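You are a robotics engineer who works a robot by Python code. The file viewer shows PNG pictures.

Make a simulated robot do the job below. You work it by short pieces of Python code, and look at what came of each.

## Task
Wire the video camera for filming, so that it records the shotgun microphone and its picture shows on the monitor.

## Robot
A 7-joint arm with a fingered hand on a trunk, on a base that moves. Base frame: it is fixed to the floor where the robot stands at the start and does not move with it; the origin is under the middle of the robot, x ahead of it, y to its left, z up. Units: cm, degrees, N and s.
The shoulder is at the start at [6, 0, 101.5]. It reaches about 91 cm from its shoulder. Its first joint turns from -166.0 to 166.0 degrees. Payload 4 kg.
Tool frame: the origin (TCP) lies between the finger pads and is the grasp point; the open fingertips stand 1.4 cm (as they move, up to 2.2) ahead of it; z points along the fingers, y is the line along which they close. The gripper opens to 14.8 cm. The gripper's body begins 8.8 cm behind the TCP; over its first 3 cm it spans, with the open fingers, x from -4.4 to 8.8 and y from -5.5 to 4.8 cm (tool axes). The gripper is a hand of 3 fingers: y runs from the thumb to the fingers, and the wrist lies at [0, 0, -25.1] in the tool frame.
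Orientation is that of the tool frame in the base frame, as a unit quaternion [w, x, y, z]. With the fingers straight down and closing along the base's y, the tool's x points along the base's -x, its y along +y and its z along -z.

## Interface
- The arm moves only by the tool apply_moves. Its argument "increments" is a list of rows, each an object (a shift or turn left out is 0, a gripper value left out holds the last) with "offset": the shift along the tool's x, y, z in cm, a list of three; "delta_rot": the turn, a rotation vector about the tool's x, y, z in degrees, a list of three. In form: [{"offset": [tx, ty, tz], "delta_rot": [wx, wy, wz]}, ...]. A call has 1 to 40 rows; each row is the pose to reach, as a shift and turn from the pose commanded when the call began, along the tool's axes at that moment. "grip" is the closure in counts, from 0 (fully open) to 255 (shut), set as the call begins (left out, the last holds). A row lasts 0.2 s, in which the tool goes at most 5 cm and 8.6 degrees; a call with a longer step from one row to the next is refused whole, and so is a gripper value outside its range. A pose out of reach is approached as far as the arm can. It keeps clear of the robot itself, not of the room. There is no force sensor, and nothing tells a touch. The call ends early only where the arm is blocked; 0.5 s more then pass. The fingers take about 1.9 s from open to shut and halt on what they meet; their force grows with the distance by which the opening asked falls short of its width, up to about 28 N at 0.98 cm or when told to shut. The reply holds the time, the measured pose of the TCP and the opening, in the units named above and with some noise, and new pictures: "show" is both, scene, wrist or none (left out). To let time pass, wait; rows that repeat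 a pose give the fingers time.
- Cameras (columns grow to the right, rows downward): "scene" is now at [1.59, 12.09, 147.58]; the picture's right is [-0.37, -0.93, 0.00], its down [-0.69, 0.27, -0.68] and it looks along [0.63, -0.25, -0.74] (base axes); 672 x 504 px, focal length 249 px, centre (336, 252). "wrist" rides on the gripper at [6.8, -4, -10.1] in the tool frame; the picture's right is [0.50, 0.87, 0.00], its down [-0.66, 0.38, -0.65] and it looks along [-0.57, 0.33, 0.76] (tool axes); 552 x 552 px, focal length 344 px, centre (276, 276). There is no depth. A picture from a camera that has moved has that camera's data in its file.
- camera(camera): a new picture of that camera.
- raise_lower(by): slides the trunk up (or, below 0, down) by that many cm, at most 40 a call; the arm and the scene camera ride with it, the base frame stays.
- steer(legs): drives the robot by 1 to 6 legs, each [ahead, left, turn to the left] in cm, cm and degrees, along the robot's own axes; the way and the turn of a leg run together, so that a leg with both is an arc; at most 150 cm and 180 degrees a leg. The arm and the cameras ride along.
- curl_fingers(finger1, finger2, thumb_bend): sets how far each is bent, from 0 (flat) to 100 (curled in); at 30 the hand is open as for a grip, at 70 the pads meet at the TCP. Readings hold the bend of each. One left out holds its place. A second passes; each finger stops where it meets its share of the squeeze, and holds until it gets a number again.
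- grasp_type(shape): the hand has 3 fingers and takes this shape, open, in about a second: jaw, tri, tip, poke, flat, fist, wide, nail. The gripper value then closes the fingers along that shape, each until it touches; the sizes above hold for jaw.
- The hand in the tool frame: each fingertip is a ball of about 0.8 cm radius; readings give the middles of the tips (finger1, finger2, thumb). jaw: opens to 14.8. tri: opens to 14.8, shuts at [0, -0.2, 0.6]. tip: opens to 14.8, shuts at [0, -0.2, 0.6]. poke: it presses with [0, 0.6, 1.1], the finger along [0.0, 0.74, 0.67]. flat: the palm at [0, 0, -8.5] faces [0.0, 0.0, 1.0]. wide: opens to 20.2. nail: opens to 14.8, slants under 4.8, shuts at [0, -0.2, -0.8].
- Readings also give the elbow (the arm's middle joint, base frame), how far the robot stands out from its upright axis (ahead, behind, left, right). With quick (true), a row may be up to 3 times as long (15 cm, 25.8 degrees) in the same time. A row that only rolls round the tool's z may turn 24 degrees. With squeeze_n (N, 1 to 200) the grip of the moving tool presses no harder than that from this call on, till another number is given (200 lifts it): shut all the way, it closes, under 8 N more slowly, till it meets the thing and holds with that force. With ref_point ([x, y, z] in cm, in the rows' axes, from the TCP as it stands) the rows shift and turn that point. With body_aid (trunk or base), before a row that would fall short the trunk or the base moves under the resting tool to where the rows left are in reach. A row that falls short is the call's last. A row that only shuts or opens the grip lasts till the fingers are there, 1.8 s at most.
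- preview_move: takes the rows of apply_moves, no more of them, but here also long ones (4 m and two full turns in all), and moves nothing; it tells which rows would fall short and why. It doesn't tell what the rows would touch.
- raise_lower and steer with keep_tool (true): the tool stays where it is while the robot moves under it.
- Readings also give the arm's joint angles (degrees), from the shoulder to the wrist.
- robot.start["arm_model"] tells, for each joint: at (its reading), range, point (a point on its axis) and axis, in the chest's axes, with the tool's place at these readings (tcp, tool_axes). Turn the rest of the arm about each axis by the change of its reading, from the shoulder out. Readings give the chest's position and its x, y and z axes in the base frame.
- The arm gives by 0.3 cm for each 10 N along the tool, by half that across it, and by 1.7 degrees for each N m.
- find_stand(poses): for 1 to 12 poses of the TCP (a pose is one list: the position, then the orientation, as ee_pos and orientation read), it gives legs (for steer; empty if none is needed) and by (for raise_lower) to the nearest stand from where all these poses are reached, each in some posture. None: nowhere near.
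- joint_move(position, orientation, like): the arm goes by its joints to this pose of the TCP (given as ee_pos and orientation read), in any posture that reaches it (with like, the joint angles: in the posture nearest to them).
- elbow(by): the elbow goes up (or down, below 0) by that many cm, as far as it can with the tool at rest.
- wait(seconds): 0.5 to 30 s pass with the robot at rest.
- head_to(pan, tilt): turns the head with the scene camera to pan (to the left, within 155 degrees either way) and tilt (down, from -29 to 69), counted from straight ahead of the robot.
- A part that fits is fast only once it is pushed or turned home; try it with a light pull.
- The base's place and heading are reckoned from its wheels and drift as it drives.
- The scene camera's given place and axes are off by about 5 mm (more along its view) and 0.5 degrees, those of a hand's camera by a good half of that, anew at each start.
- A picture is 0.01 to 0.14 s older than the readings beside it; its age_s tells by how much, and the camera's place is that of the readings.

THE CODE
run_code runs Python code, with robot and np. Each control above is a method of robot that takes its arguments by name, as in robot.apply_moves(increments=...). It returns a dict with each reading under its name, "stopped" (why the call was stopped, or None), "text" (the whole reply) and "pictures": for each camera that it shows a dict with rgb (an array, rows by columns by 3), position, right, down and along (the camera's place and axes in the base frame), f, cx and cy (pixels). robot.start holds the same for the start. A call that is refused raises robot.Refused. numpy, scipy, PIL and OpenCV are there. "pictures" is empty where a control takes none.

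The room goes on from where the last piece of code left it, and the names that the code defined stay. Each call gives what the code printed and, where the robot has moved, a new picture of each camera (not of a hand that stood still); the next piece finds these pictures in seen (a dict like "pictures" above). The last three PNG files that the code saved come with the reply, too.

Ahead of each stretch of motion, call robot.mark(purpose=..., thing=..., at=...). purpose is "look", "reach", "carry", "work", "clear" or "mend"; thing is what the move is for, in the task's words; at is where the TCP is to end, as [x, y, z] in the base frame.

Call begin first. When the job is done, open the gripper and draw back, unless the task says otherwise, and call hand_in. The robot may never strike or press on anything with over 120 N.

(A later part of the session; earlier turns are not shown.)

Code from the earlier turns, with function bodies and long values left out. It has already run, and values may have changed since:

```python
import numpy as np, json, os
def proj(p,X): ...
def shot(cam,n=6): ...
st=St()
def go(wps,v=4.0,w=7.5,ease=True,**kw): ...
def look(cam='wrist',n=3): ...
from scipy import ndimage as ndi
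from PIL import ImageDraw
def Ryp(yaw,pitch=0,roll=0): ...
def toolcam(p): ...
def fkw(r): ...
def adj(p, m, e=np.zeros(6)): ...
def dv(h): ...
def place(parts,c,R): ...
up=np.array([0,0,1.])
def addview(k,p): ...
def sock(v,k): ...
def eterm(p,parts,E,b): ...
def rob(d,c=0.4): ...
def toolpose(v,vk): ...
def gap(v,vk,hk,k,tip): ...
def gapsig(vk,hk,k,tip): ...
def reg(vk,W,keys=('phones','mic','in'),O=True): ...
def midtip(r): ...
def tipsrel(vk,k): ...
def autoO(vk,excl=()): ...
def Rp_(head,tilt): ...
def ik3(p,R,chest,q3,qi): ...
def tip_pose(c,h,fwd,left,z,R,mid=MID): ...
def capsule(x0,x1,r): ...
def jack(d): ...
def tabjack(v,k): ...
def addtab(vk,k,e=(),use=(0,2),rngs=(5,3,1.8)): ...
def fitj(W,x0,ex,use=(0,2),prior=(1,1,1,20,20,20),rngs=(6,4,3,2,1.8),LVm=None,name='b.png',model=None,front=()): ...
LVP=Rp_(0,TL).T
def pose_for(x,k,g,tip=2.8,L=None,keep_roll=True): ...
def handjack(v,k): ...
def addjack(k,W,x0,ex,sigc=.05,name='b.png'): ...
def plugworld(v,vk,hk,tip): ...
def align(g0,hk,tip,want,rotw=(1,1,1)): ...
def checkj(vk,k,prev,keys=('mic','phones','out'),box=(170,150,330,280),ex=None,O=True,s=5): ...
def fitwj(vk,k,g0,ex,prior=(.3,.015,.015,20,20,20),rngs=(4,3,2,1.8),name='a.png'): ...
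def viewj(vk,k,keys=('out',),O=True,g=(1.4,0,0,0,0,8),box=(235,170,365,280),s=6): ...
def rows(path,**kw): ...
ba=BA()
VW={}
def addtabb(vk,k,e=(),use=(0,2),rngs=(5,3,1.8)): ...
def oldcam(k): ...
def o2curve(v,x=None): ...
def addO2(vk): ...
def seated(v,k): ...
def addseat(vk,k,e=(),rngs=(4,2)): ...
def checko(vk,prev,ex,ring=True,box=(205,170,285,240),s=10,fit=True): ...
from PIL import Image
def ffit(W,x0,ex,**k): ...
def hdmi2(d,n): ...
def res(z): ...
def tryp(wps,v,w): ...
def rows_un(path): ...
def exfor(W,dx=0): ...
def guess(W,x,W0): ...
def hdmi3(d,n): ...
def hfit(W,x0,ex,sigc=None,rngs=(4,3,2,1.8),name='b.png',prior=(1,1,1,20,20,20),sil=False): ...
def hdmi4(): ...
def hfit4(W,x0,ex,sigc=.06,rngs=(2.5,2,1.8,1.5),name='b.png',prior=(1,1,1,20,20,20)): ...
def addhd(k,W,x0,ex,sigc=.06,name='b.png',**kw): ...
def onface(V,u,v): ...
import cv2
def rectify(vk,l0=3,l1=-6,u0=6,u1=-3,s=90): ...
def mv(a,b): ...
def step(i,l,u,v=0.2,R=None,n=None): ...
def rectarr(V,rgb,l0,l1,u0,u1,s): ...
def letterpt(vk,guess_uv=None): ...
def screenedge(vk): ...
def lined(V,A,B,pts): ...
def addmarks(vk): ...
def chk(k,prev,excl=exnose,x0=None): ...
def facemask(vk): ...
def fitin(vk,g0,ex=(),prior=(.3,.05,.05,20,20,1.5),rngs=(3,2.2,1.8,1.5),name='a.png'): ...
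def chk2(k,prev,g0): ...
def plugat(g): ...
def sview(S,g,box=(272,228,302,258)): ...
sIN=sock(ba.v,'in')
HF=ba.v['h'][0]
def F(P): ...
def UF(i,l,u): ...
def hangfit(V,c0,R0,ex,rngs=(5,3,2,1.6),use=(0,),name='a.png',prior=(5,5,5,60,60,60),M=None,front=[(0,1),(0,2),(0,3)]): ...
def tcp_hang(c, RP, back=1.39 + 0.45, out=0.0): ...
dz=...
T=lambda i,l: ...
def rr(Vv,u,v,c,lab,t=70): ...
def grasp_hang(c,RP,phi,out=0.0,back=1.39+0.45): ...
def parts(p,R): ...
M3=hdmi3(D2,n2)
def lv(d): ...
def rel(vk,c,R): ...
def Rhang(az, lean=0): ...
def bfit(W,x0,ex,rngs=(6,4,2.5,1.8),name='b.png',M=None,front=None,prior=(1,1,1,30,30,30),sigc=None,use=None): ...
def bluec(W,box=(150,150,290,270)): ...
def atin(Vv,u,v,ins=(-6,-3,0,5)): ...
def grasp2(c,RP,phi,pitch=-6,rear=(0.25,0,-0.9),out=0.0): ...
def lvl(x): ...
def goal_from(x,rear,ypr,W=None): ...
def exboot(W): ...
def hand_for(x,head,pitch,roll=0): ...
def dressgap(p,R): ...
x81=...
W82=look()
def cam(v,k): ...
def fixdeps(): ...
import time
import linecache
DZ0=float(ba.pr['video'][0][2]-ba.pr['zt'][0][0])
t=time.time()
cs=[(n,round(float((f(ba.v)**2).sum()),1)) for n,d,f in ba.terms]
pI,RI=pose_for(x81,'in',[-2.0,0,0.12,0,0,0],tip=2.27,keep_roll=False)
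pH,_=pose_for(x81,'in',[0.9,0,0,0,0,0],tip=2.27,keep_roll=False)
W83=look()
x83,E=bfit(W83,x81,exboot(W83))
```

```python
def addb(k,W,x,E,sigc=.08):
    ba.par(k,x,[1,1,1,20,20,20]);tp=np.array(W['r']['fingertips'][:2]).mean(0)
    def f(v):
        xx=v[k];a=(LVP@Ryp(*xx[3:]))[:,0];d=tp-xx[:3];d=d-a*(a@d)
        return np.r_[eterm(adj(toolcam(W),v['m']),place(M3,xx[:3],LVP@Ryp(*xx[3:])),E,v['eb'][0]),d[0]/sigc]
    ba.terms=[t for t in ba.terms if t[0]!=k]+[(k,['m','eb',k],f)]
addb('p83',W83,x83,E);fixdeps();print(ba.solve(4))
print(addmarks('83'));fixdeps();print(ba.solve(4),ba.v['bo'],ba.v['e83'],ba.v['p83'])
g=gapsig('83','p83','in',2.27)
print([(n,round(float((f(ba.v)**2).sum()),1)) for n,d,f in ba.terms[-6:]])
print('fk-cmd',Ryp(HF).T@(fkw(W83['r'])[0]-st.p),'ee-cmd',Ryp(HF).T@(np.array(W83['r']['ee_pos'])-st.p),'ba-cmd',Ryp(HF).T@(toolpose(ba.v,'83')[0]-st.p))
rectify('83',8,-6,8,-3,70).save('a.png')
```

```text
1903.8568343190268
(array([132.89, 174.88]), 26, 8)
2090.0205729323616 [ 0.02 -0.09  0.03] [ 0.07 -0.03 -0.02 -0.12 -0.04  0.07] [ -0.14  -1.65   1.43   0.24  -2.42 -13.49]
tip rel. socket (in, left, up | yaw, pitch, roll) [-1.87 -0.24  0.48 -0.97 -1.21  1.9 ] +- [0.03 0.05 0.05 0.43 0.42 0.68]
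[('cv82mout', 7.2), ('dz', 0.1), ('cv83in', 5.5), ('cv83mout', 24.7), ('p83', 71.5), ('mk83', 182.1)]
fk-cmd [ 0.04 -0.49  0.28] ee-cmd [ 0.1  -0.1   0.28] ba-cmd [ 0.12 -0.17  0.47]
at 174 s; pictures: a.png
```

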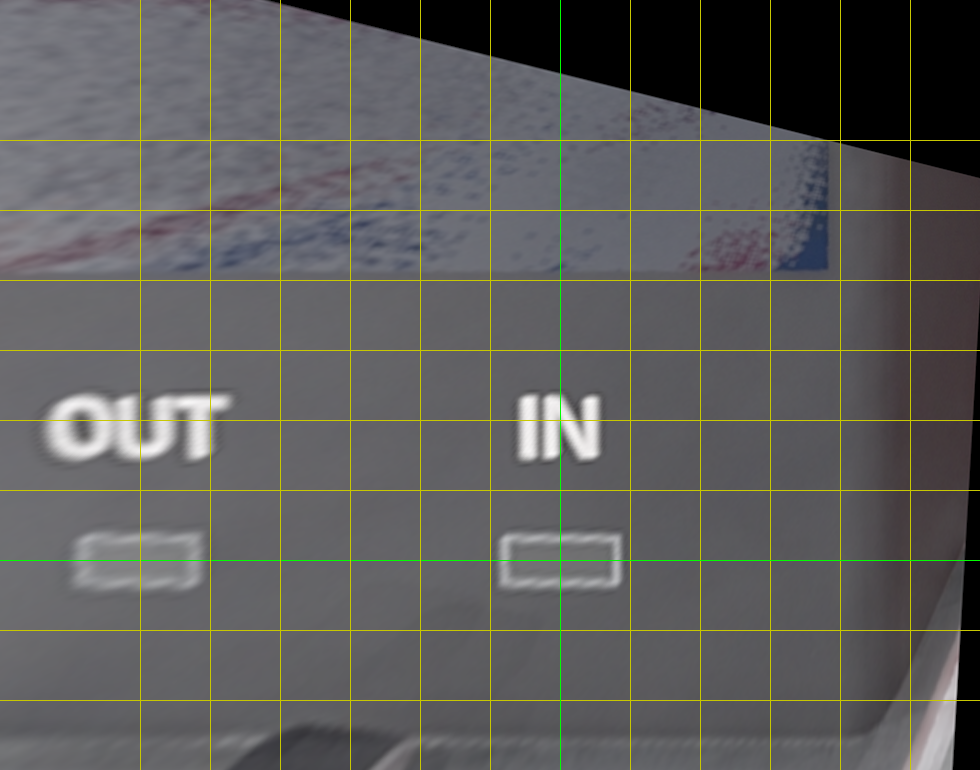

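```python
for n,d,f in ba.terms:
    if n in('mk83','mk59','mk63'): print(n,f(ba.v).round(1))
print(ba.v['Lt'],ba.v['Sc'],ba.pr.get('Lt'),ba.pr.get('Sc'))
```

```text
mk59 [ 0.5 -1.1  0.2 -0.6 -0.9 -1.4 -0.7  0.4 -3.4  0.5  0.5  0.6  0.4  0.3  0.4  0.3  0.3  0.4  0.4  0.4  0.3  0.4  0.5  0.5  0.3  0.4  0.5 -2.1 -2.1 -1.8  4.1
  3.7  3.8  3.9  2.4  2.2 -2.  -2.4 -2.5 -2.3 -2.7 -2.3 -2.6  4.3 -2.5]
mk63 [ 0.6  0.3  0.4  0.  -0.5  0.  -0.   0.3 -0.1 -2.2 -0.2  0.2  0.1  0.3  0.4  0.3  0.3  0.4  0.2  0.5  0.3  0.2  0.1  0.2  0.1 -0.   0.1  0.3  3.6  3.2  3.2
 -0.1  2.3  1.4 -0.3 -0.7 -0.9 -0.6 -0.9 -1.  -0.9 -0.9  4.1  4.1]
mk83 [ 0.1  0.7  0.1 -3.  -1.3 -3.8 -0.7  0.6 -1.8 -2.2  0.7  0.2  0.6  0.3  0.6  0.7 -2.   0.5 -0.5  0.7  0.4  0.6  0.7 -0.4 -3.3 -2.2 -3.1 -1.9 -3.2 -3.   3.9
  2.7  5.5  5.  -2.8  2.2]
[0.   1.91] [-3.74  4.15] (array([0. , 1.9]), array([0.5, 0.5])) (array([-3.8 ,  4.15]), array([0.5, 0.5]))
at 174 s; pictures: none, as the robot has not moved
```

```python
def addmarks2(vk):
    u=letterpt(vk);e1,e2=screenedge(vk)
    V=cam(ba.v,vk);s0=sock(ba.v,'in');l=dv(ba.v['h'][0]+90);c=s0+ba.v['Sc'][0]*l+ba.v['Sc'][1]*up
    if len(e1):
        d=lined(V,c,c+6*l,e1);m=np.array([(abs(d-x)<.5).sum() for x in d]);e1=e1[abs(d-d[m.argmax()])<.5]
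    def f(v):
        V=cam(v,vk);s0=sock(v,'in');l=dv(v['h'][0]+90);c=s0+v['Sc'][0]*l+v['Sc'][1]*up
        return np.r_[(proj(V,s0+v['Lt'][0]*l+v['Lt'][1]*up)-u)/.15,rob(lined(V,c,c+6*l,e1))/.25*np.sqrt(3/len(e1)) if len(e1)>3 else []]
    ba.terms=[t for t in ba.terms if t[0]!='mk'+vk];ba.terms.append(('mk'+vk,['m','e'+vk,'h','video','in','Lt','Sc','bo'],f));return u,len(e1)
print(addmarks2('83'),addmarks2('82'))
x82,E82=bfit(W82,x81,exboot(W82),name='c.png');addb('p82',W82,x82,E82)
print(ba.solve(4),ba.v['bo'],ba.v['e83'],ba.v['p82'],ba.v['p83'])
g=gapsig('83','p83','in',2.27);g2=gapsig('83','p82','in',2.27)
def cr(W,b=(180,160,300,280),s=6,g=.6): return Image.fromarray((255*(np.asarray(W['rgb'],float)[b[1]:b[3],b[0]:b[2]]/255).clip(0,1)**g).astype('uint8')).resize(((b[2]-b[0])*s,(b[3]-b[1])*s),Image.BICUBIC)
im=Image.new('RGB',(1440,720));im.paste(cr(W82),(0,0));im.paste(cr(W83),(720,0));im.save('a.png')
```

```text
(array([132.89, 174.88]), 12) (array([ 31.01, 125.51]), 0)
in hand [ -0.19  -1.66   1.37   1.17  -1.41 -15.07] +- [0.02 0.01 0.03 0.33 0.49 0.65] cost 30.0
   tips rel. rear face (unrolled) [array([-0.76, -0.92, -0.3 ]), array([-0.97,  0.62, -0.43])]
1970.8630539407604 [-0.   -0.08 -0.04] [ 0.06 -0.02 -0.03 -0.03  0.01  0.06] [ -0.18  -1.67   1.34   1.28  -1.48 -15.29] [ -0.14  -1.66   1.43   0.26  -2.37 -13.48]
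tip rel. socket (in, left, up | yaw, pitch, roll) [-1.88 -0.25  0.5  -1.06 -1.14  1.8 ] +- [0.03 0.05 0.05 0.43 0.42 0.68]
tip rel. socket (in, left, up | yaw, pitch, roll) [-1.91 -0.21  0.63 -0.31 -0.01 -0.03] +- [0.03 0.05 0.04 0.43 0.42 0.64]
at 174 s; pictures: c.png, a.png
```

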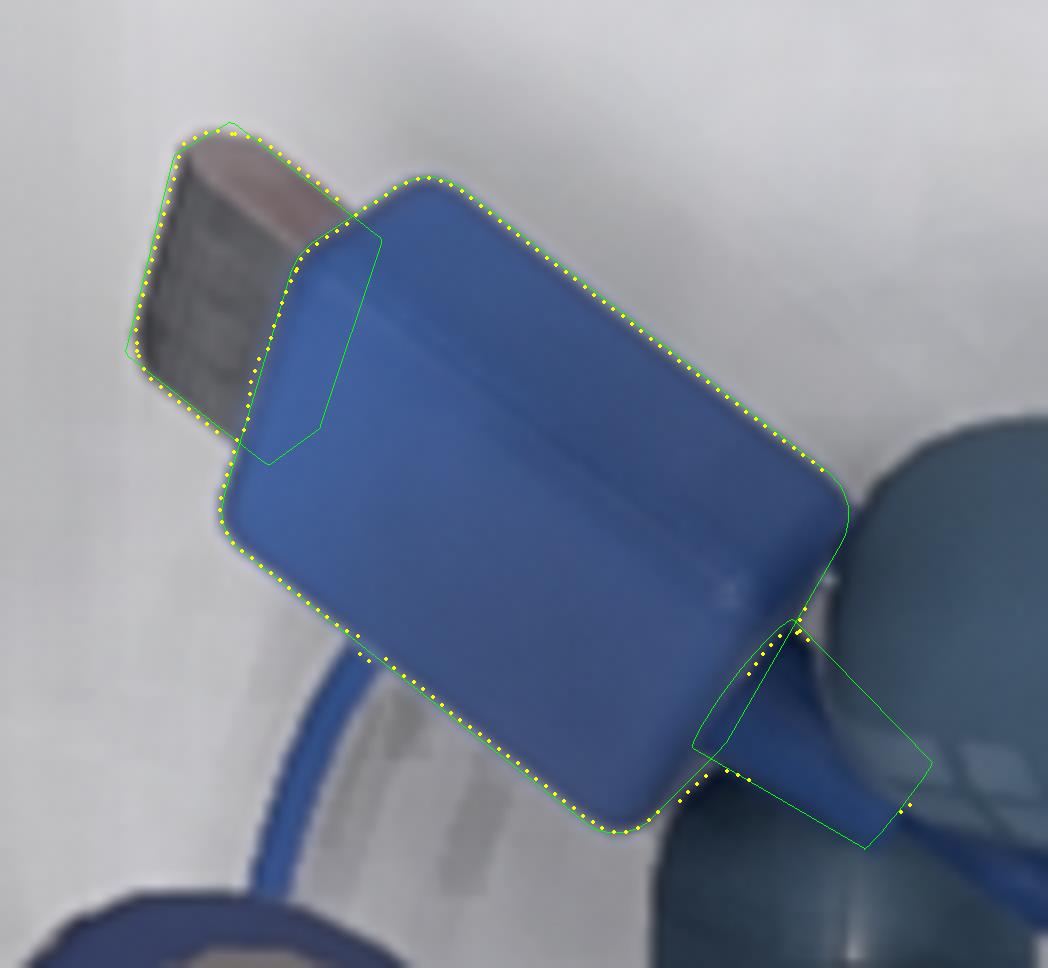

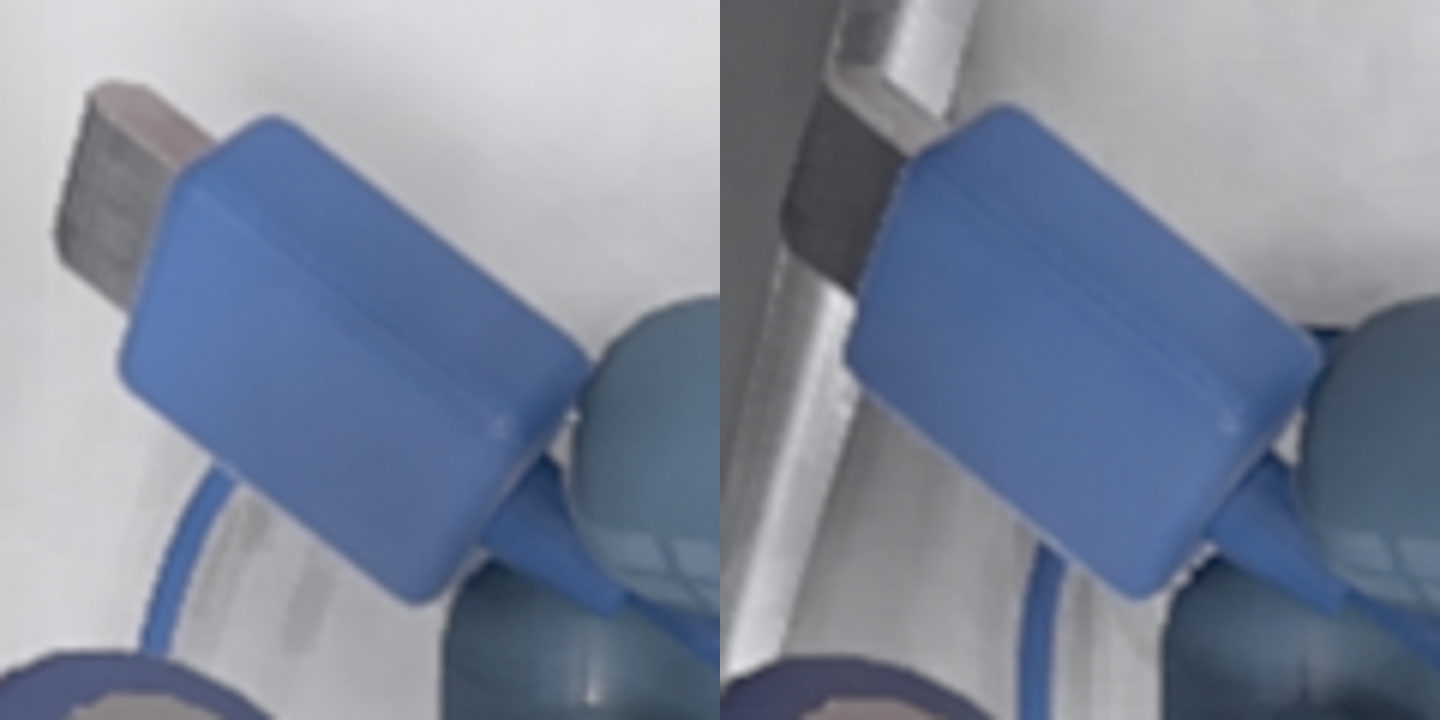

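```python
p,R=align(g,'p83',2.27,[-0.5,-0.05,0.17],rotw=np.array([.6,.7,.7]))
print(F(p),F(st.p),dressgap(p,R))
go([(p,R)],v=0.5)
shot('wrist',1);W84=look()
reg('84',W84,('in',));fixdeps();ba.solve(2)
x84,E84=bfit(W84,ba.v['p83'],exboot(W84));addb('p84',W84,x84,E84);print(addmarks2('84'))
print(ba.solve(3),ba.v['bo'],ba.v['e84'],ba.v['p84']);g=gapsig('84','p84','in',2.27);mv('83','84')
cr(W84,(150,130,300,280),7).save('a.png')
```

```text
[-5.01 -0.13  0.24] [-6.39 -0.3   0.63] [14.6  6.9  0.6  6.   6.7  7.5  8.1  8.4]
t 175.1 stopped None ee [73.03, -9.51, 84.73] err [ 0.2  -0.12  0.23] rot err [ 0.17  0.18 -0.32]
  q [5.3, 46.8, 49.3, 98.2, -57.8, 26.8, -124.7] bend [70.0, 69.0, 100.0] tips [[0.7, 0.46, 0.65], [-0.76, 0.54, 0.6], [0.0, 2.93, -3.84]] chest [16.19, -42.62, 101.21]
  in [188.03 177.56] [21.2  1.5  1. ]
in hand [ -0.    -1.66   1.24  -0.78  -1.97 -13.73] +- [0.02 0.01 0.03 0.34 0.51 0.65] cost 43.0
   tips rel. rear face (unrolled) [array([-0.75, -0.73, -0.44]), array([-0.87,  0.73, -0.43])]
(array([154.7 , 198.27]), 15)
2073.990076488359 [ 0.02 -0.09 -0.03] [-0.03 -0.   -0.06 -0.05 -0.02  0.01] [ -0.    -1.66   1.24  -0.78  -1.96 -13.73]
tip rel. socket (in, left, up | yaw, pitch, roll) [-0.48 -0.29  0.23 -1.57 -0.3   0.54] +- [0.03 0.05 0.05 0.45 0.45 0.69]
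moved: ee [ 1.41  0.08 -0.44] fk [ 1.48  0.08 -0.44] ba [ 1.49  0.15 -0.46] cmd [ 1.38  0.16 -0.38]
at 175 s; pictures: scene, wrist, b.png, a.png
```

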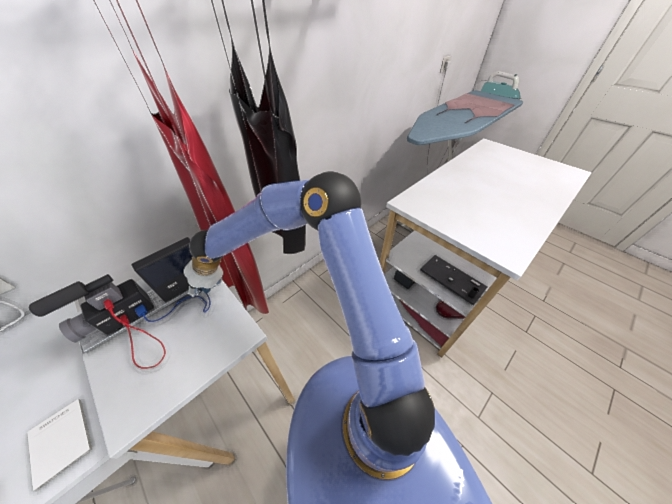

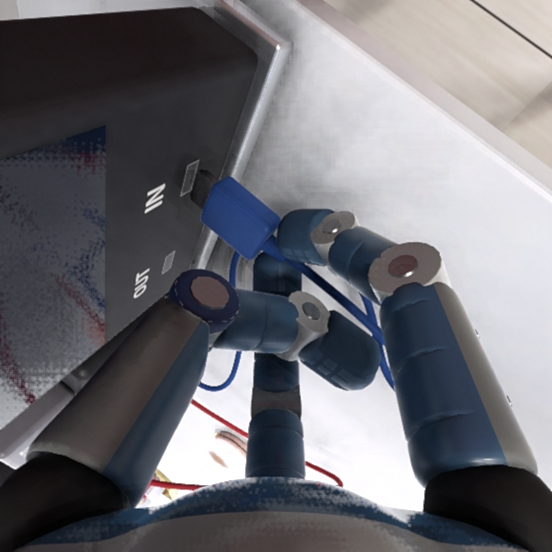

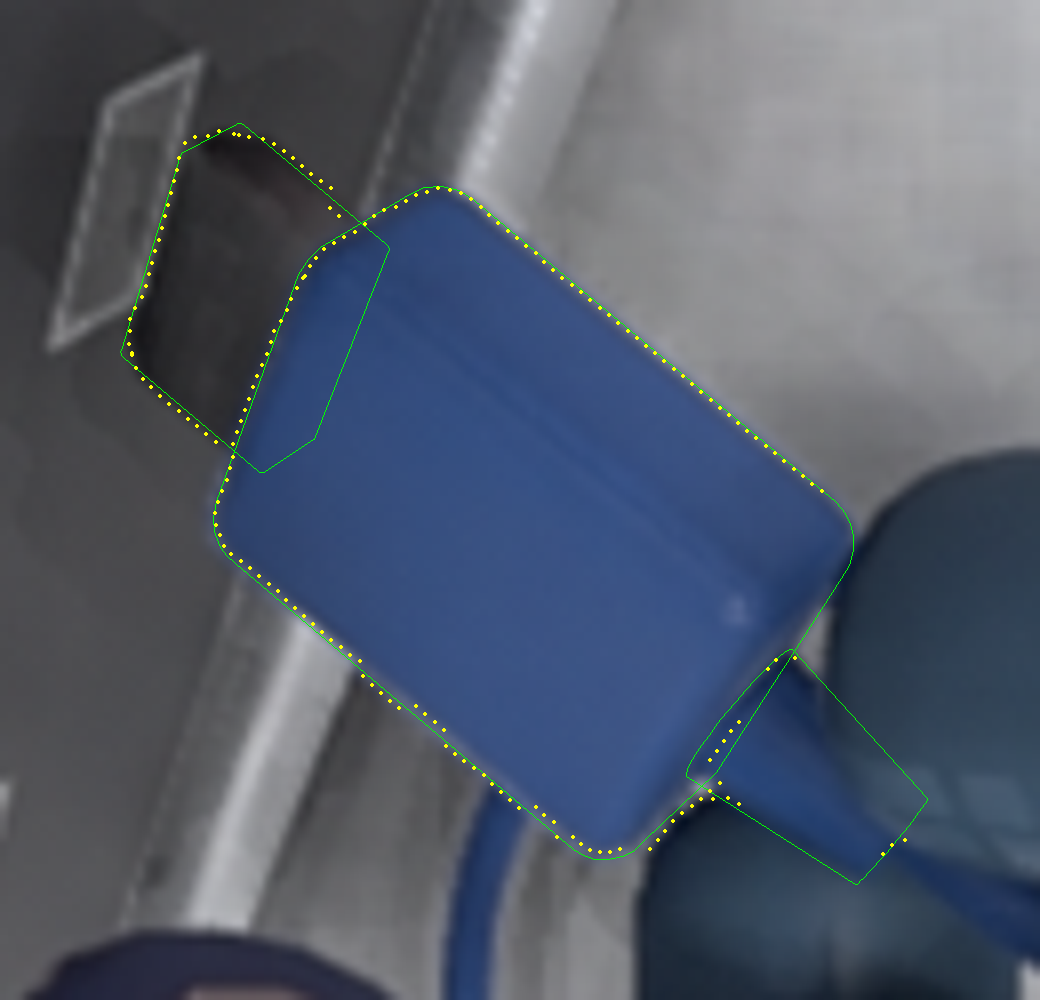

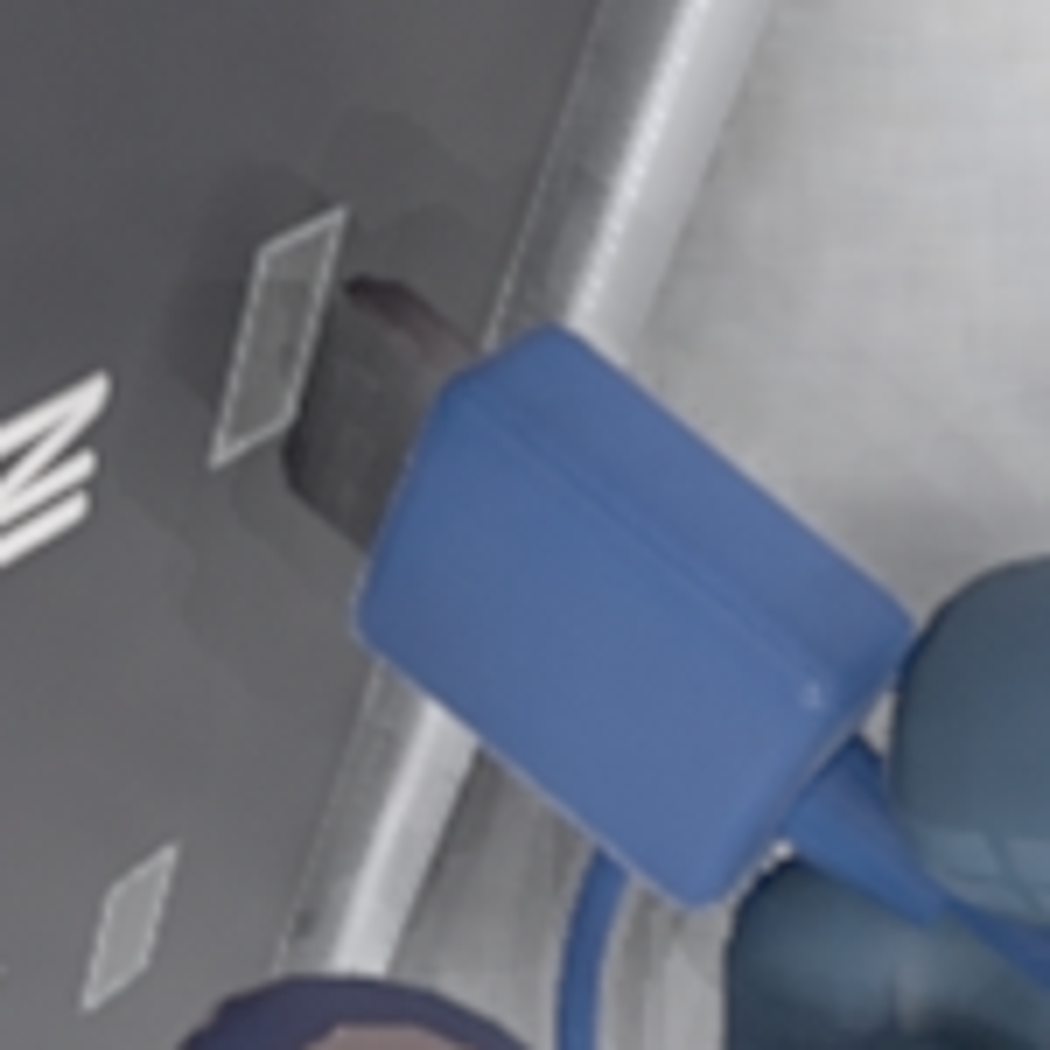

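```python
print(gap(ba.v,'84','p83','in',2.27),gap(ba.v,'84','p82','in',2.27),gap(ba.v,'84','p84','in',2.27))
def bluefrac(W):
    a=(np.asarray(W['rgb'],float)/255)**2.2
    return a[...,2]-0.5*(a[...,0]+a[...,1])
def spot(W,c=(266,229),r=2):
    a=np.asarray(W['rgb'],float)[...,0];hp=a-ndi.median_filter(a,7);s=hp[c[1]-4:c[1]+5,c[0]-4:c[0]+5];s=ndi.gaussian_filter(s,.6);j,i=np.unravel_index(s.argmax(),s.shape);w=np.clip(s-.5*s.max(),0,None);Y,X=np.mgrid[:9,:9];w*=(abs(Y-j)<=2)&(abs(X-i)<=2)
    return np.array([(w*X).sum(),(w*Y).sum()])/w.sum()+np.array(c)-4+.5
for W in(W82,W83,W84): print(spot(W,(265,229)))
V=cam(ba.v,'84');r=sock(ba.v,'in')-V['position'];print('ray',Ryp(HF).T@r,np.linalg.norm(r))
im=Image.new('RGB',(1440,720));im.paste(cr(W83),(0,0));im.paste(cr(W84),(720,0));im.save('a.png')
rectify('84',2,-2,2.6,-1.9,150).save('b.png')
tt=np.array([VW[k]['r']['fingertips'] for k in ['78','79','80','81','83','84']]);print(tt[:,:2].reshape(-1,6))
```

```text
[-0.39 -0.07  0.09 -0.47 -0.43  0.74] [-0.42 -0.02  0.22  0.3   0.68 -1.11] [-0.48 -0.29  0.23 -1.57 -0.3   0.54]
[263.16 231.22]
[264.86 230.92]
[266.09 229.48]
ray [ 6.08  9.76 -9.64] 15.003799617694352
[[ 1.42  0.82  0.55 -1.27  0.91  0.62]
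 [ 1.42  0.82  0.55 -1.27  0.91  0.62]
 [ 0.7   0.28  0.58 -0.95  0.44  0.76]
 [ 0.77  0.38  0.69 -0.76  0.66  0.7 ]
 [ 0.7   0.46  0.65 -0.82  0.49  0.76]
 [ 0.7   0.46  0.65 -0.76  0.54  0.6 ]]
at 175 s; pictures: a.png, b.png
```

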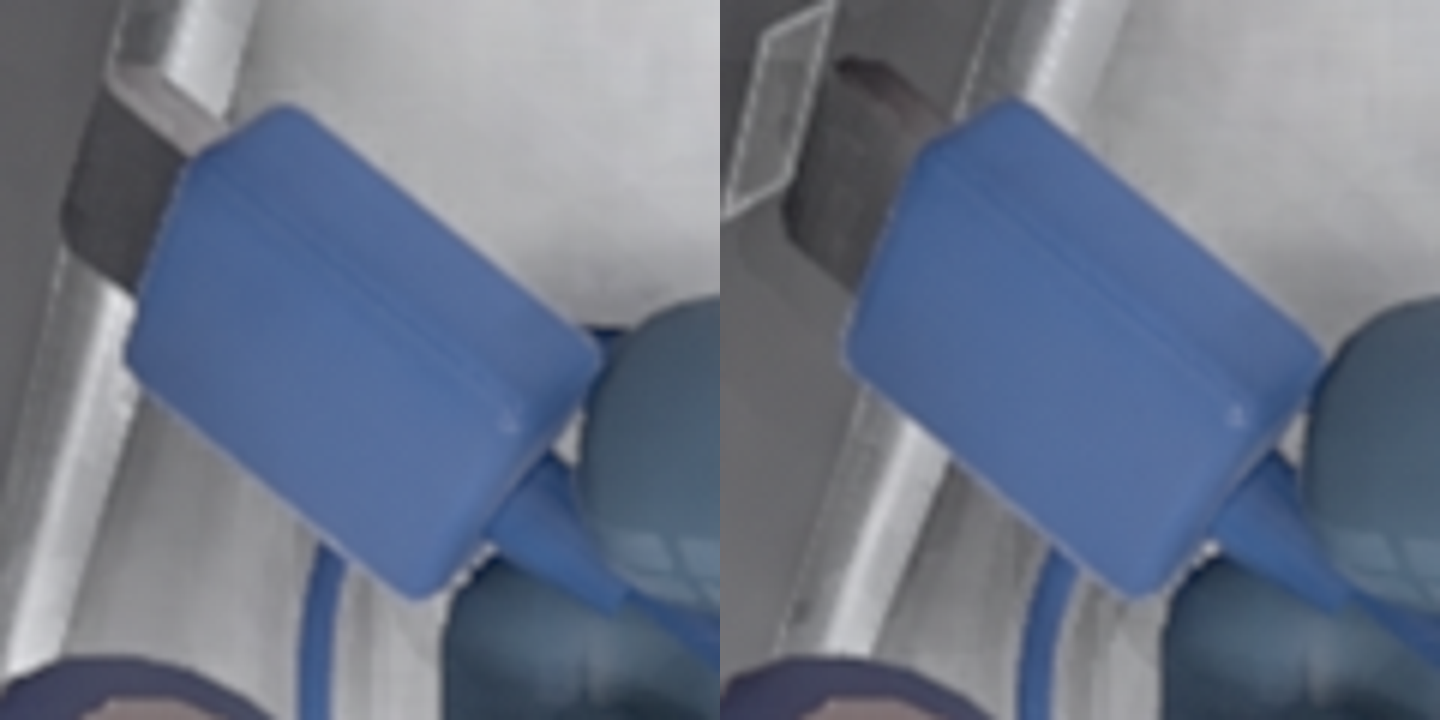

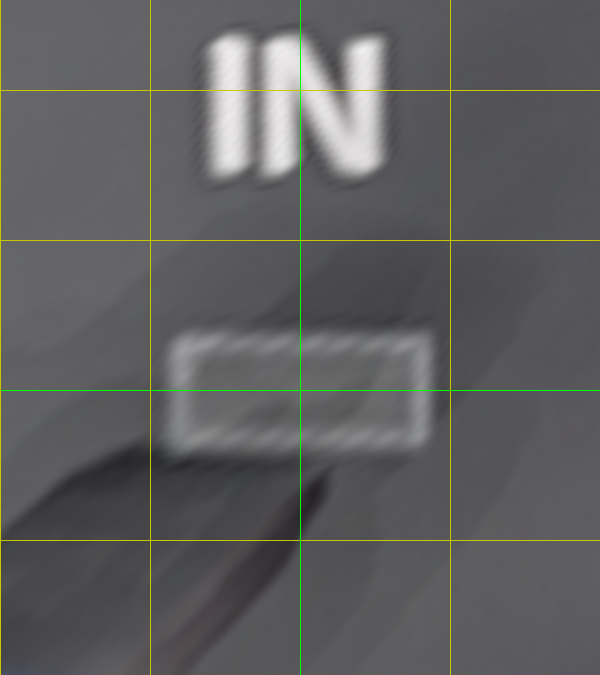

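```python
W85=look('wrist',10)
addview('85',W85);ba.v['e85']=ba.v['e84'].copy()
def rect2(vk,l0=2.2,l1=-1.5,u0=1.0,u1=-2.0,s=280,lo=None,hi=None,g=None):
    V=cam(ba.v,vk);L,U=np.meshgrid(np.arange(l0,l1,-1/s),np.arange(u0,u1,-1/s))
    P=sock(ba.v,'in')+L[...,None]*dv(ba.v['h'][0]+90)+U[...,None]*up
    uv=proj(V,P.reshape(-1,3)).reshape(*L.shape,2)-0.5
    im=cv2.remap(np.asarray(VW[vk]['rgb'],np.float32),uv[...,0].astype(np.float32),uv[...,1].astype(np.float32),cv2.INTER_CUBIC)
    lo=np.percentile(im,.5) if lo is None else lo;hi=np.percentile(im,97) if hi is None else hi
    im=Image.fromarray((255*np.clip((im-lo)/(hi-lo),0,1)).astype('uint8'));d=ImageDraw.Draw(im)
    for a in np.arange(-3,3.1,.5):
        for b in np.arange(-3,3.1,.5): d.ellipse([(l0-a)*s-2,(u0-b)*s-2,(l0-a)*s+2,(u0-b)*s+2],fill=(0,255,0) if a*b==0 else (255,255,0))
    if g is not None:
        Rf_=Ryp(ba.v['h'][0]);Rp=Rf_@Ryp(*g[3:]);t=sock(ba.v,'in')+Rf_@g[:3]
        def tor(P):
            c=Rf_.T@(V['position']-sock(ba.v,'in'));q=Rf_.T@(P-sock(ba.v,'in'));k=c[0]/(c[0]-q[0]);z=c+k*(q-c);return ((l0-z[1])*s,(u0-z[2])*s)
        w,h=NW/2,NH/2
        d.line([tor(t+Rp@[0,a,b]) for a,b in[(w,h),(-w,h),(-w,-h),(w,-h),(w,h)]],fill=(255,0,0))
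        for a,b in[(w,h),(-w,h),(-w,-h)]: d.line([tor(t+Rp@[0,a,b]),tor(t+Rp@[-.9,a,b])],fill=(255,0,0))
    return im
print([ (np.array(m).min(0),np.array(m).max(0)) for m in M3], ba.v['rs'],ba.v['rr'])
```

```text
[(array([-1.39, -1.05, -0.6 ]), array([1.39, 1.05, 0.6 ])), (array([ 1.29, -0.69, -0.22]), array([2.26, 0.69, 0.22])), (array([-2.36, -0.4 , -0.4 ]), array([-1.39,  0.4 ,  0.4 ]))] [1.58 0.62] [0.27]
at 175 s; pictures: none, as the robot has not moved
```

```python
NW,NH=1.38,0.44
rect2('85',lo=20,hi=70).save('a.png');rect2('85',lo=20,hi=70,g=g).save('b.png')
a=np.asarray(W85['rgb'],float)[150:215,172:232];Image.fromarray((255*np.clip((a-22)/50,0,1)).astype('uint8')).resize((960,1040),Image.BICUBIC).save('c.png')
```

```text
at 175 s; pictures: a.png, b.png, c.png
```

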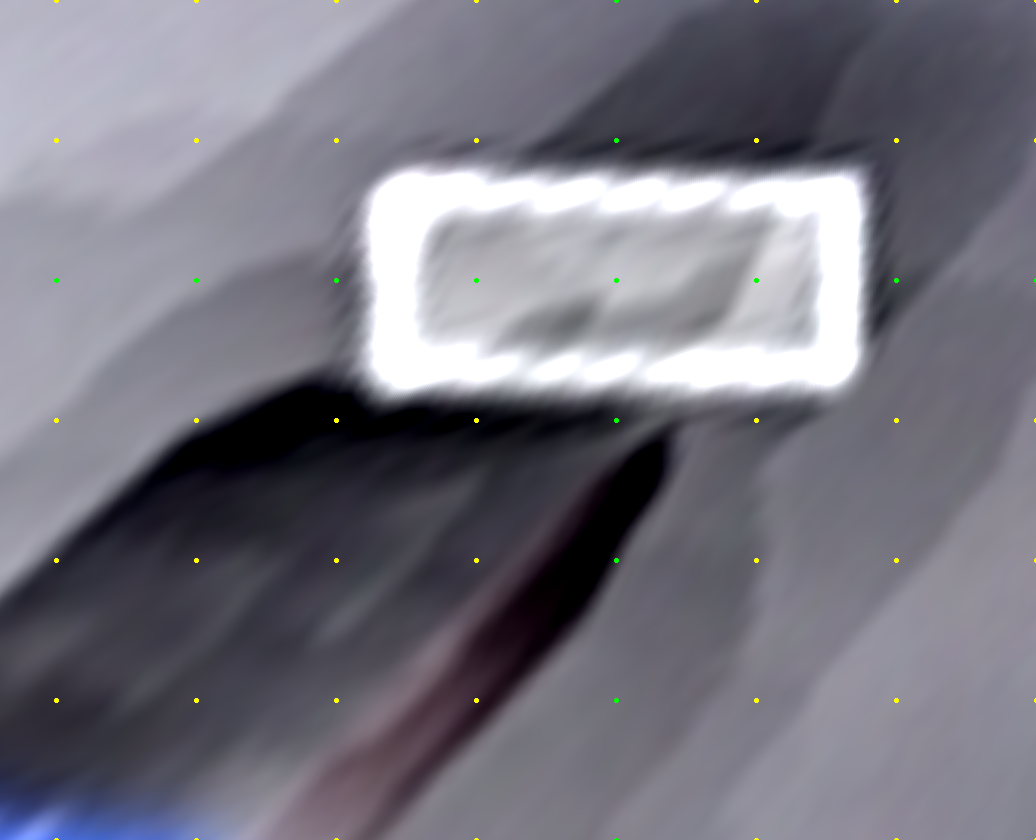

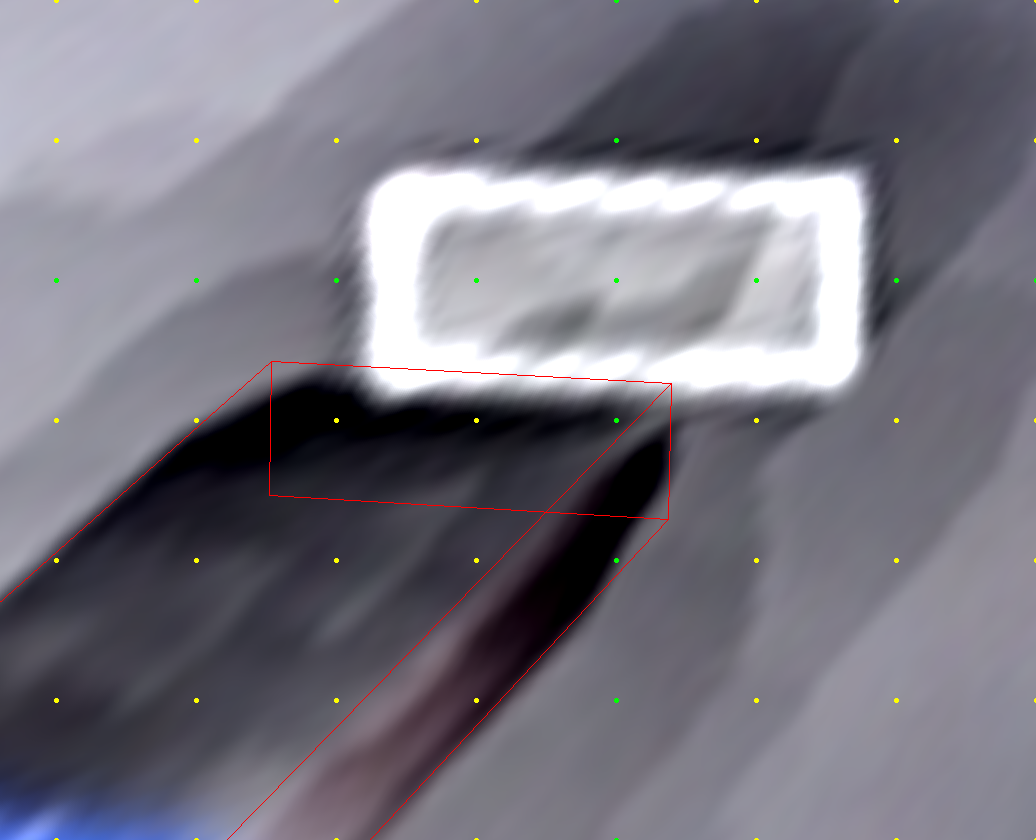

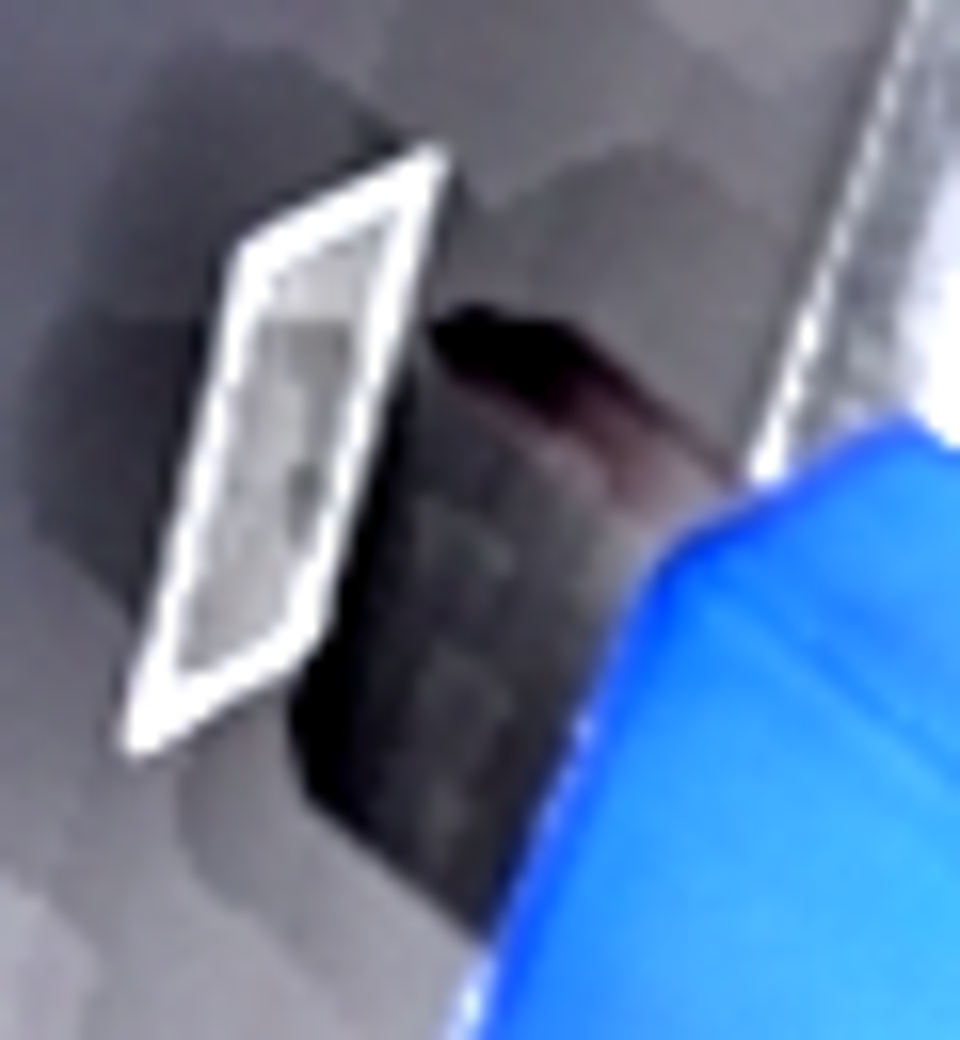

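```python
robot.mark(purpose='work',thing='push the blue video cable plug into the monitor IN socket',at=[float(a) for a in pH])
gt=np.array([-0.41,-0.17,0.12,-0.9,-0.3,0.5])
p,R=align(gt,'p84',2.27,[-0.13,-0.05,0.08],rotw=np.array([.8,.5,.5]))
print(F(p)-F(st.p))
go([(p,R)],v=0.2)
def measure(vk,prev,curve=True,n=5):
    shot('wrist',1);W=look('wrist',n);addview(vk,W)
    print(addmarks2(vk));ba.solve(2)
    x,E=bfit(W,ba.v['p'+prev],exboot(W));addb('p'+vk,W,x,E);print(addmarks2(vk));ba.solve(2)
    print('e',ba.v['e'+vk]);g=gapsig(vk,'p'+vk,'in',2.27);mv(prev,vk);return W,g
W86,g=measure('86','84')
rect2('86',lo=20,hi=90,g=g).save('a.png');cr(W86,(150,130,300,280),7).save('c.png')
```

```text
[ 0.28  0.06 -0.05]
t 175.9 stopped None ee [73.39, -9.27, 84.72] err [ 0.32 -0.04  0.27] rot err [ 0.33 -0.01 -0.6 ]
  q [4.9, 47.1, 49.1, 97.8, -58.2, 26.8, -124.9] bend [69.0, 69.0, 100.0] tips [[0.7, 0.46, 0.65], [-0.76, 0.54, 0.6], [0.01, 2.82, -3.8]] chest [16.2, -42.62, 101.21]
(array([160.1, 200.1]), 17)
in hand [-0.03 -1.65  1.38 -1.28 -2.66 -8.59] +- [0.02 0.01 0.03 0.38 0.59 0.79] cost 41.7
   tips rel. rear face (unrolled) [array([-0.8 , -0.78, -0.33]), array([-0.93,  0.68, -0.33])]
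(array([160.1, 200.1]), 19)
e [ 0.06  0.02 -0.04 -0.02  0.    0.03]
tip rel. socket (in, left, up | yaw, pitch, roll) [-0.2  -0.2   0.12 -1.46 -0.71  5.27] +- [0.03 0.06 0.05 0.51 0.51 0.8 ]
moved: ee [ 0.42  0.09 -0.01] fk [ 0.21  0.13 -0.1 ] ba [0.22 0.02 0.01] cmd [ 0.28  0.07 -0.05]
at 176 s; pictures: scene, wrist, b.png, a.png, c.png
```

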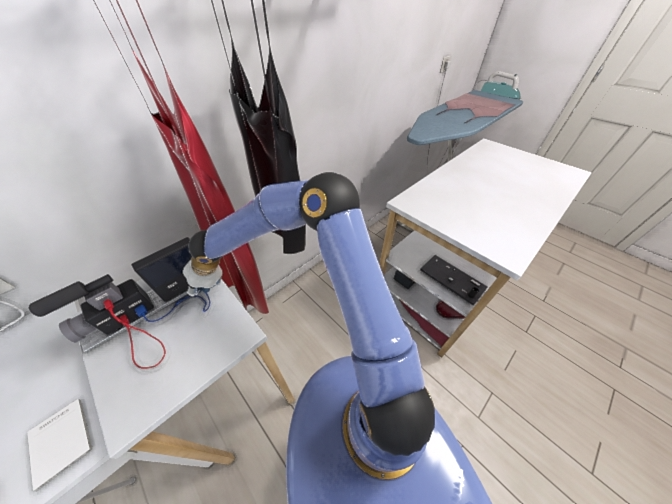

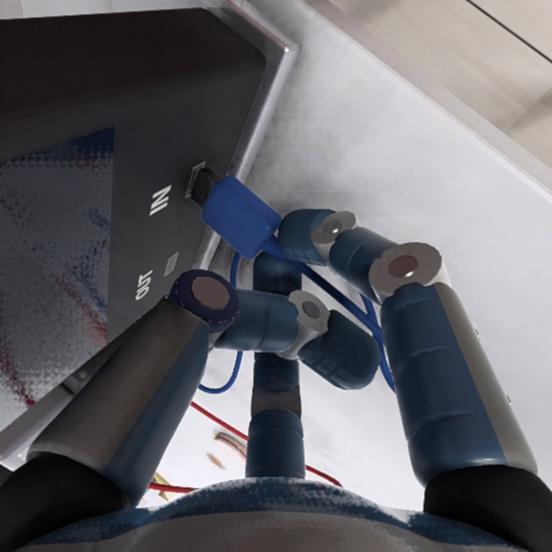

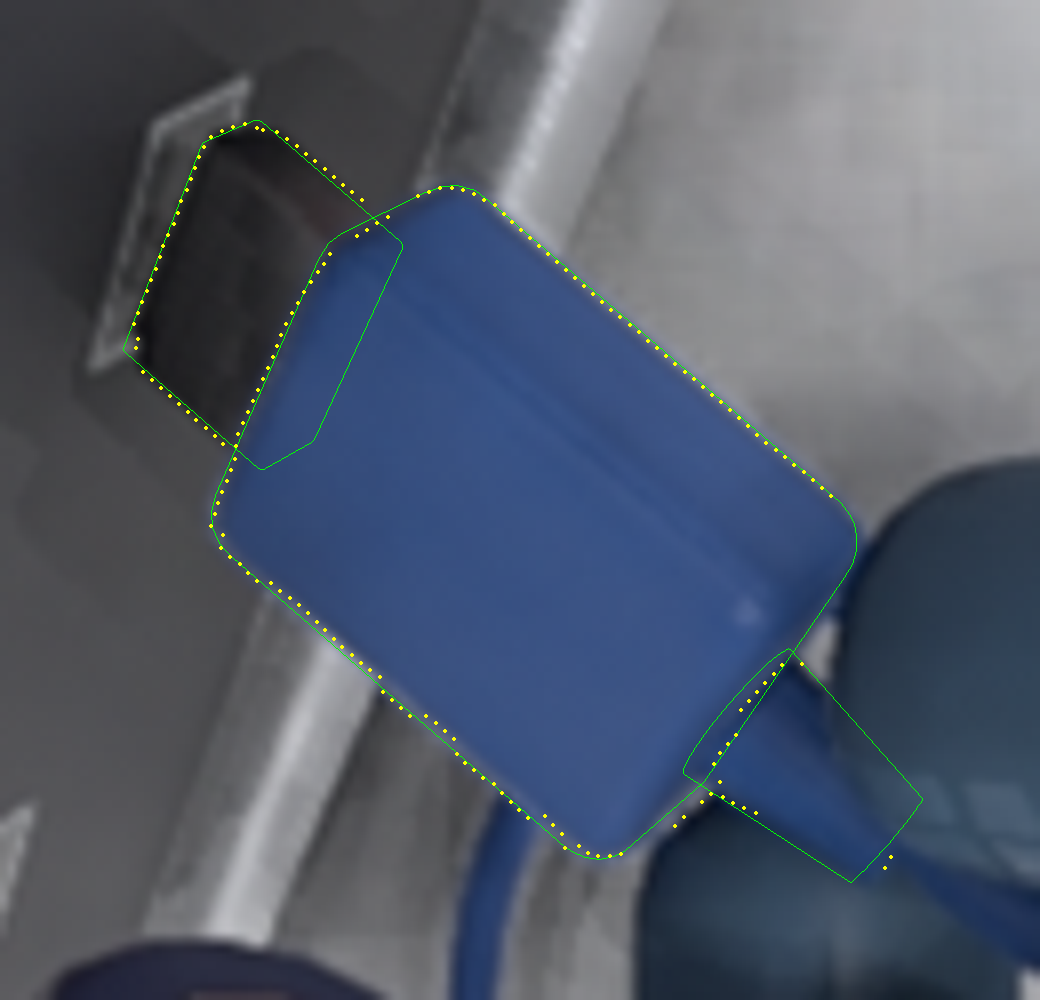

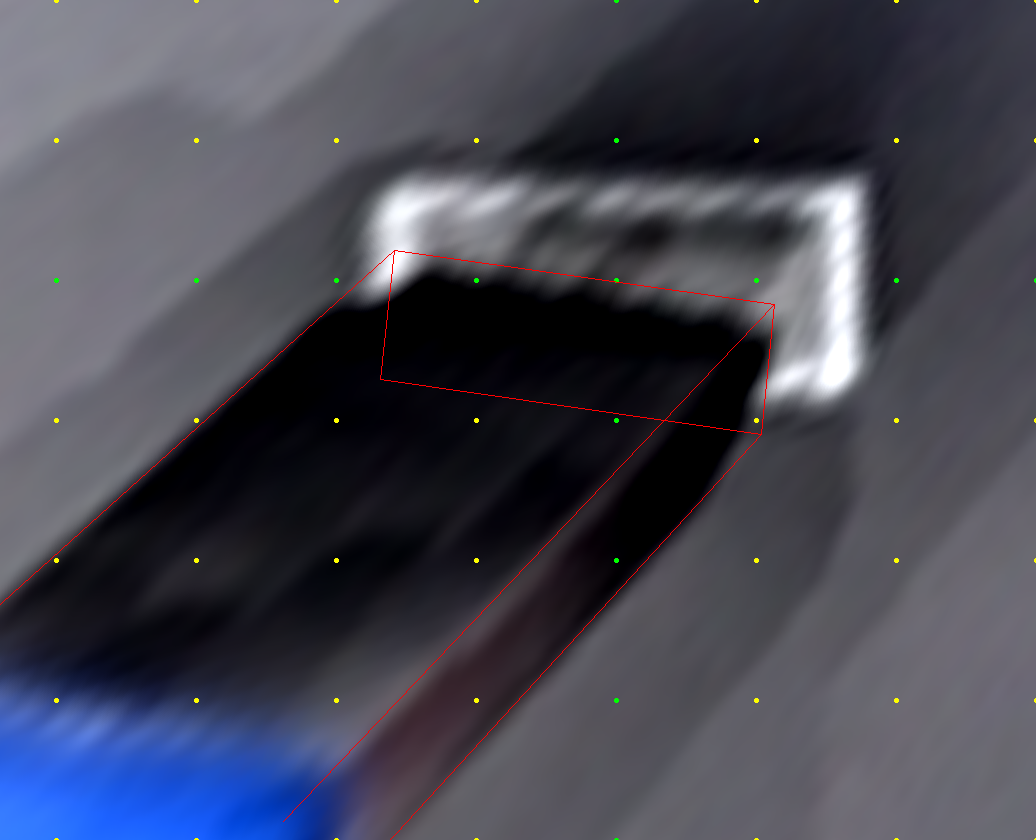

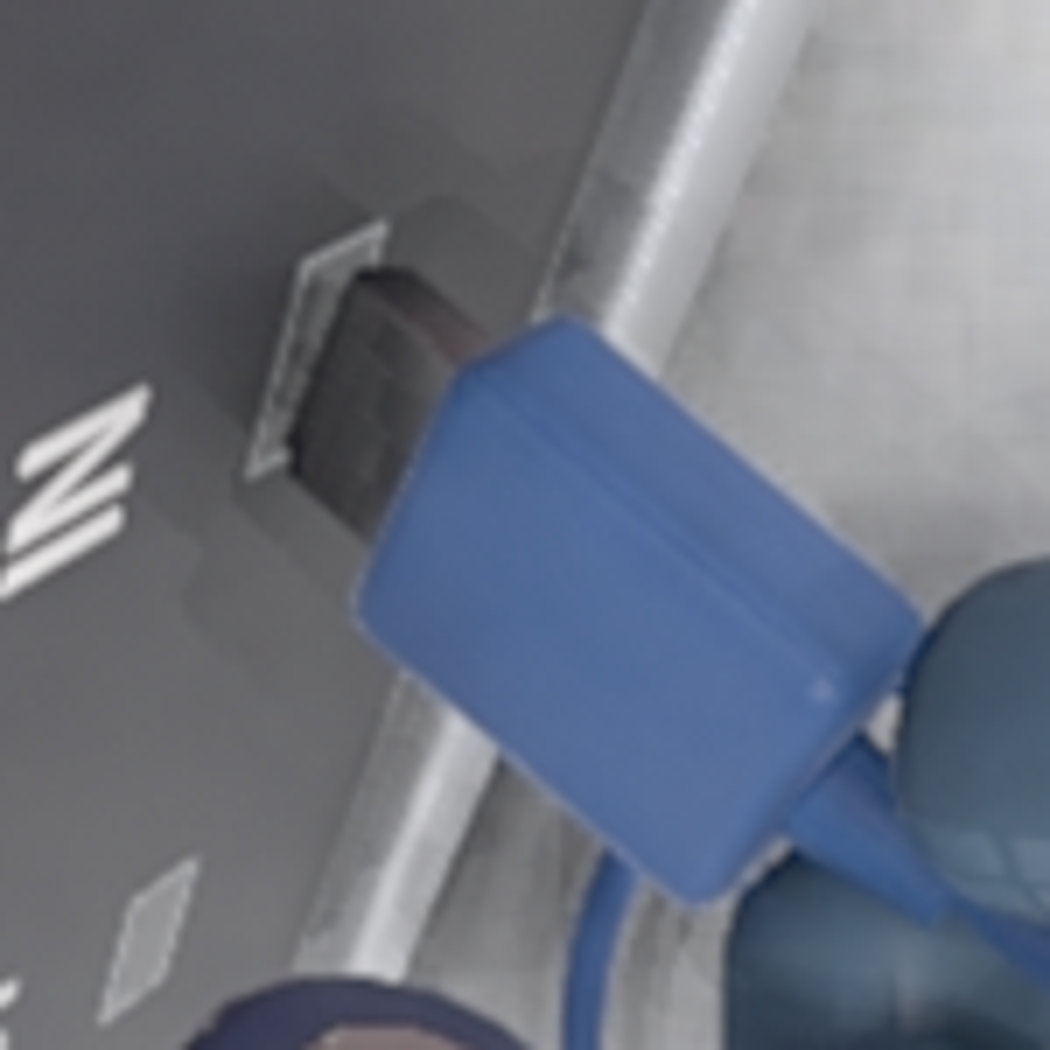

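```python
gt=np.array([-0.16,-0.14,0.06,-1.3,-0.6,8.3])
p,R=align(gt,'p86',2.27,[-0.25,-0.05,0.05],rotw=np.array([.8,.5,1]))
print(F(p)-F(st.p),dressgap(p,R))
go([(p,R)],v=0.3,w=4)
W87,g=measure('87','86')
print(spot(W87,(268,228)))
rect2('87',lo=15,hi=110,g=g).save('a.png');cr(W87,(150,130,300,280),7).save('c.png')
```

```text
[-0.09  0.08 -0.01] [15.1  7.1  2.1  7.2  8.1  9.1  9.8 10.1]
t 177.0 stopped None ee [73.12, -9.28, 84.79] err [ 0.17 -0.09  0.35] rot err [ 0.27  0.07 -0.06]
  q [-1.1, 45.1, 45.2, 96.5, -61.7, 31.8, -123.0] bend [71.0, 71.0, 100.0] tips [[0.77, 0.03, 0.26], [-0.7, 0.12, 0.48], [0.0, 2.87, -3.91]] chest [16.21, -42.63, 101.21]
(array([161.2 , 190.13]), 12)
in hand [  0.45  -2.11   0.28  16.74 -26.38  -3.55] +- [0.02 0.01 0.03 0.43 0.28 0.61] cost 54.6
   tips rel. rear face (unrolled) [array([ 0.03,  0.26, -1.66]), array([ 0.53,  1.66, -1.68])]
(array([161.2 , 190.13]), 22)
e [-0.09 -0.04 -0.11  0.   -0.04  0.03]
tip rel. socket (in, left, up | yaw, pitch, roll) [ -0.61   0.14   0.38  19.21 -22.2    1.07] +- [0.04 0.05 0.06 0.46 0.29 0.61]
moved: ee [-0.25  0.09  0.07] fk [-0.03  0.04  0.13] ba [-0.06  0.13  0.03] cmd [-0.09  0.08 -0.01]
[266.08 229.1 ]
at 177 s; pictures: scene, wrist, b.png, a.png, c.png
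```

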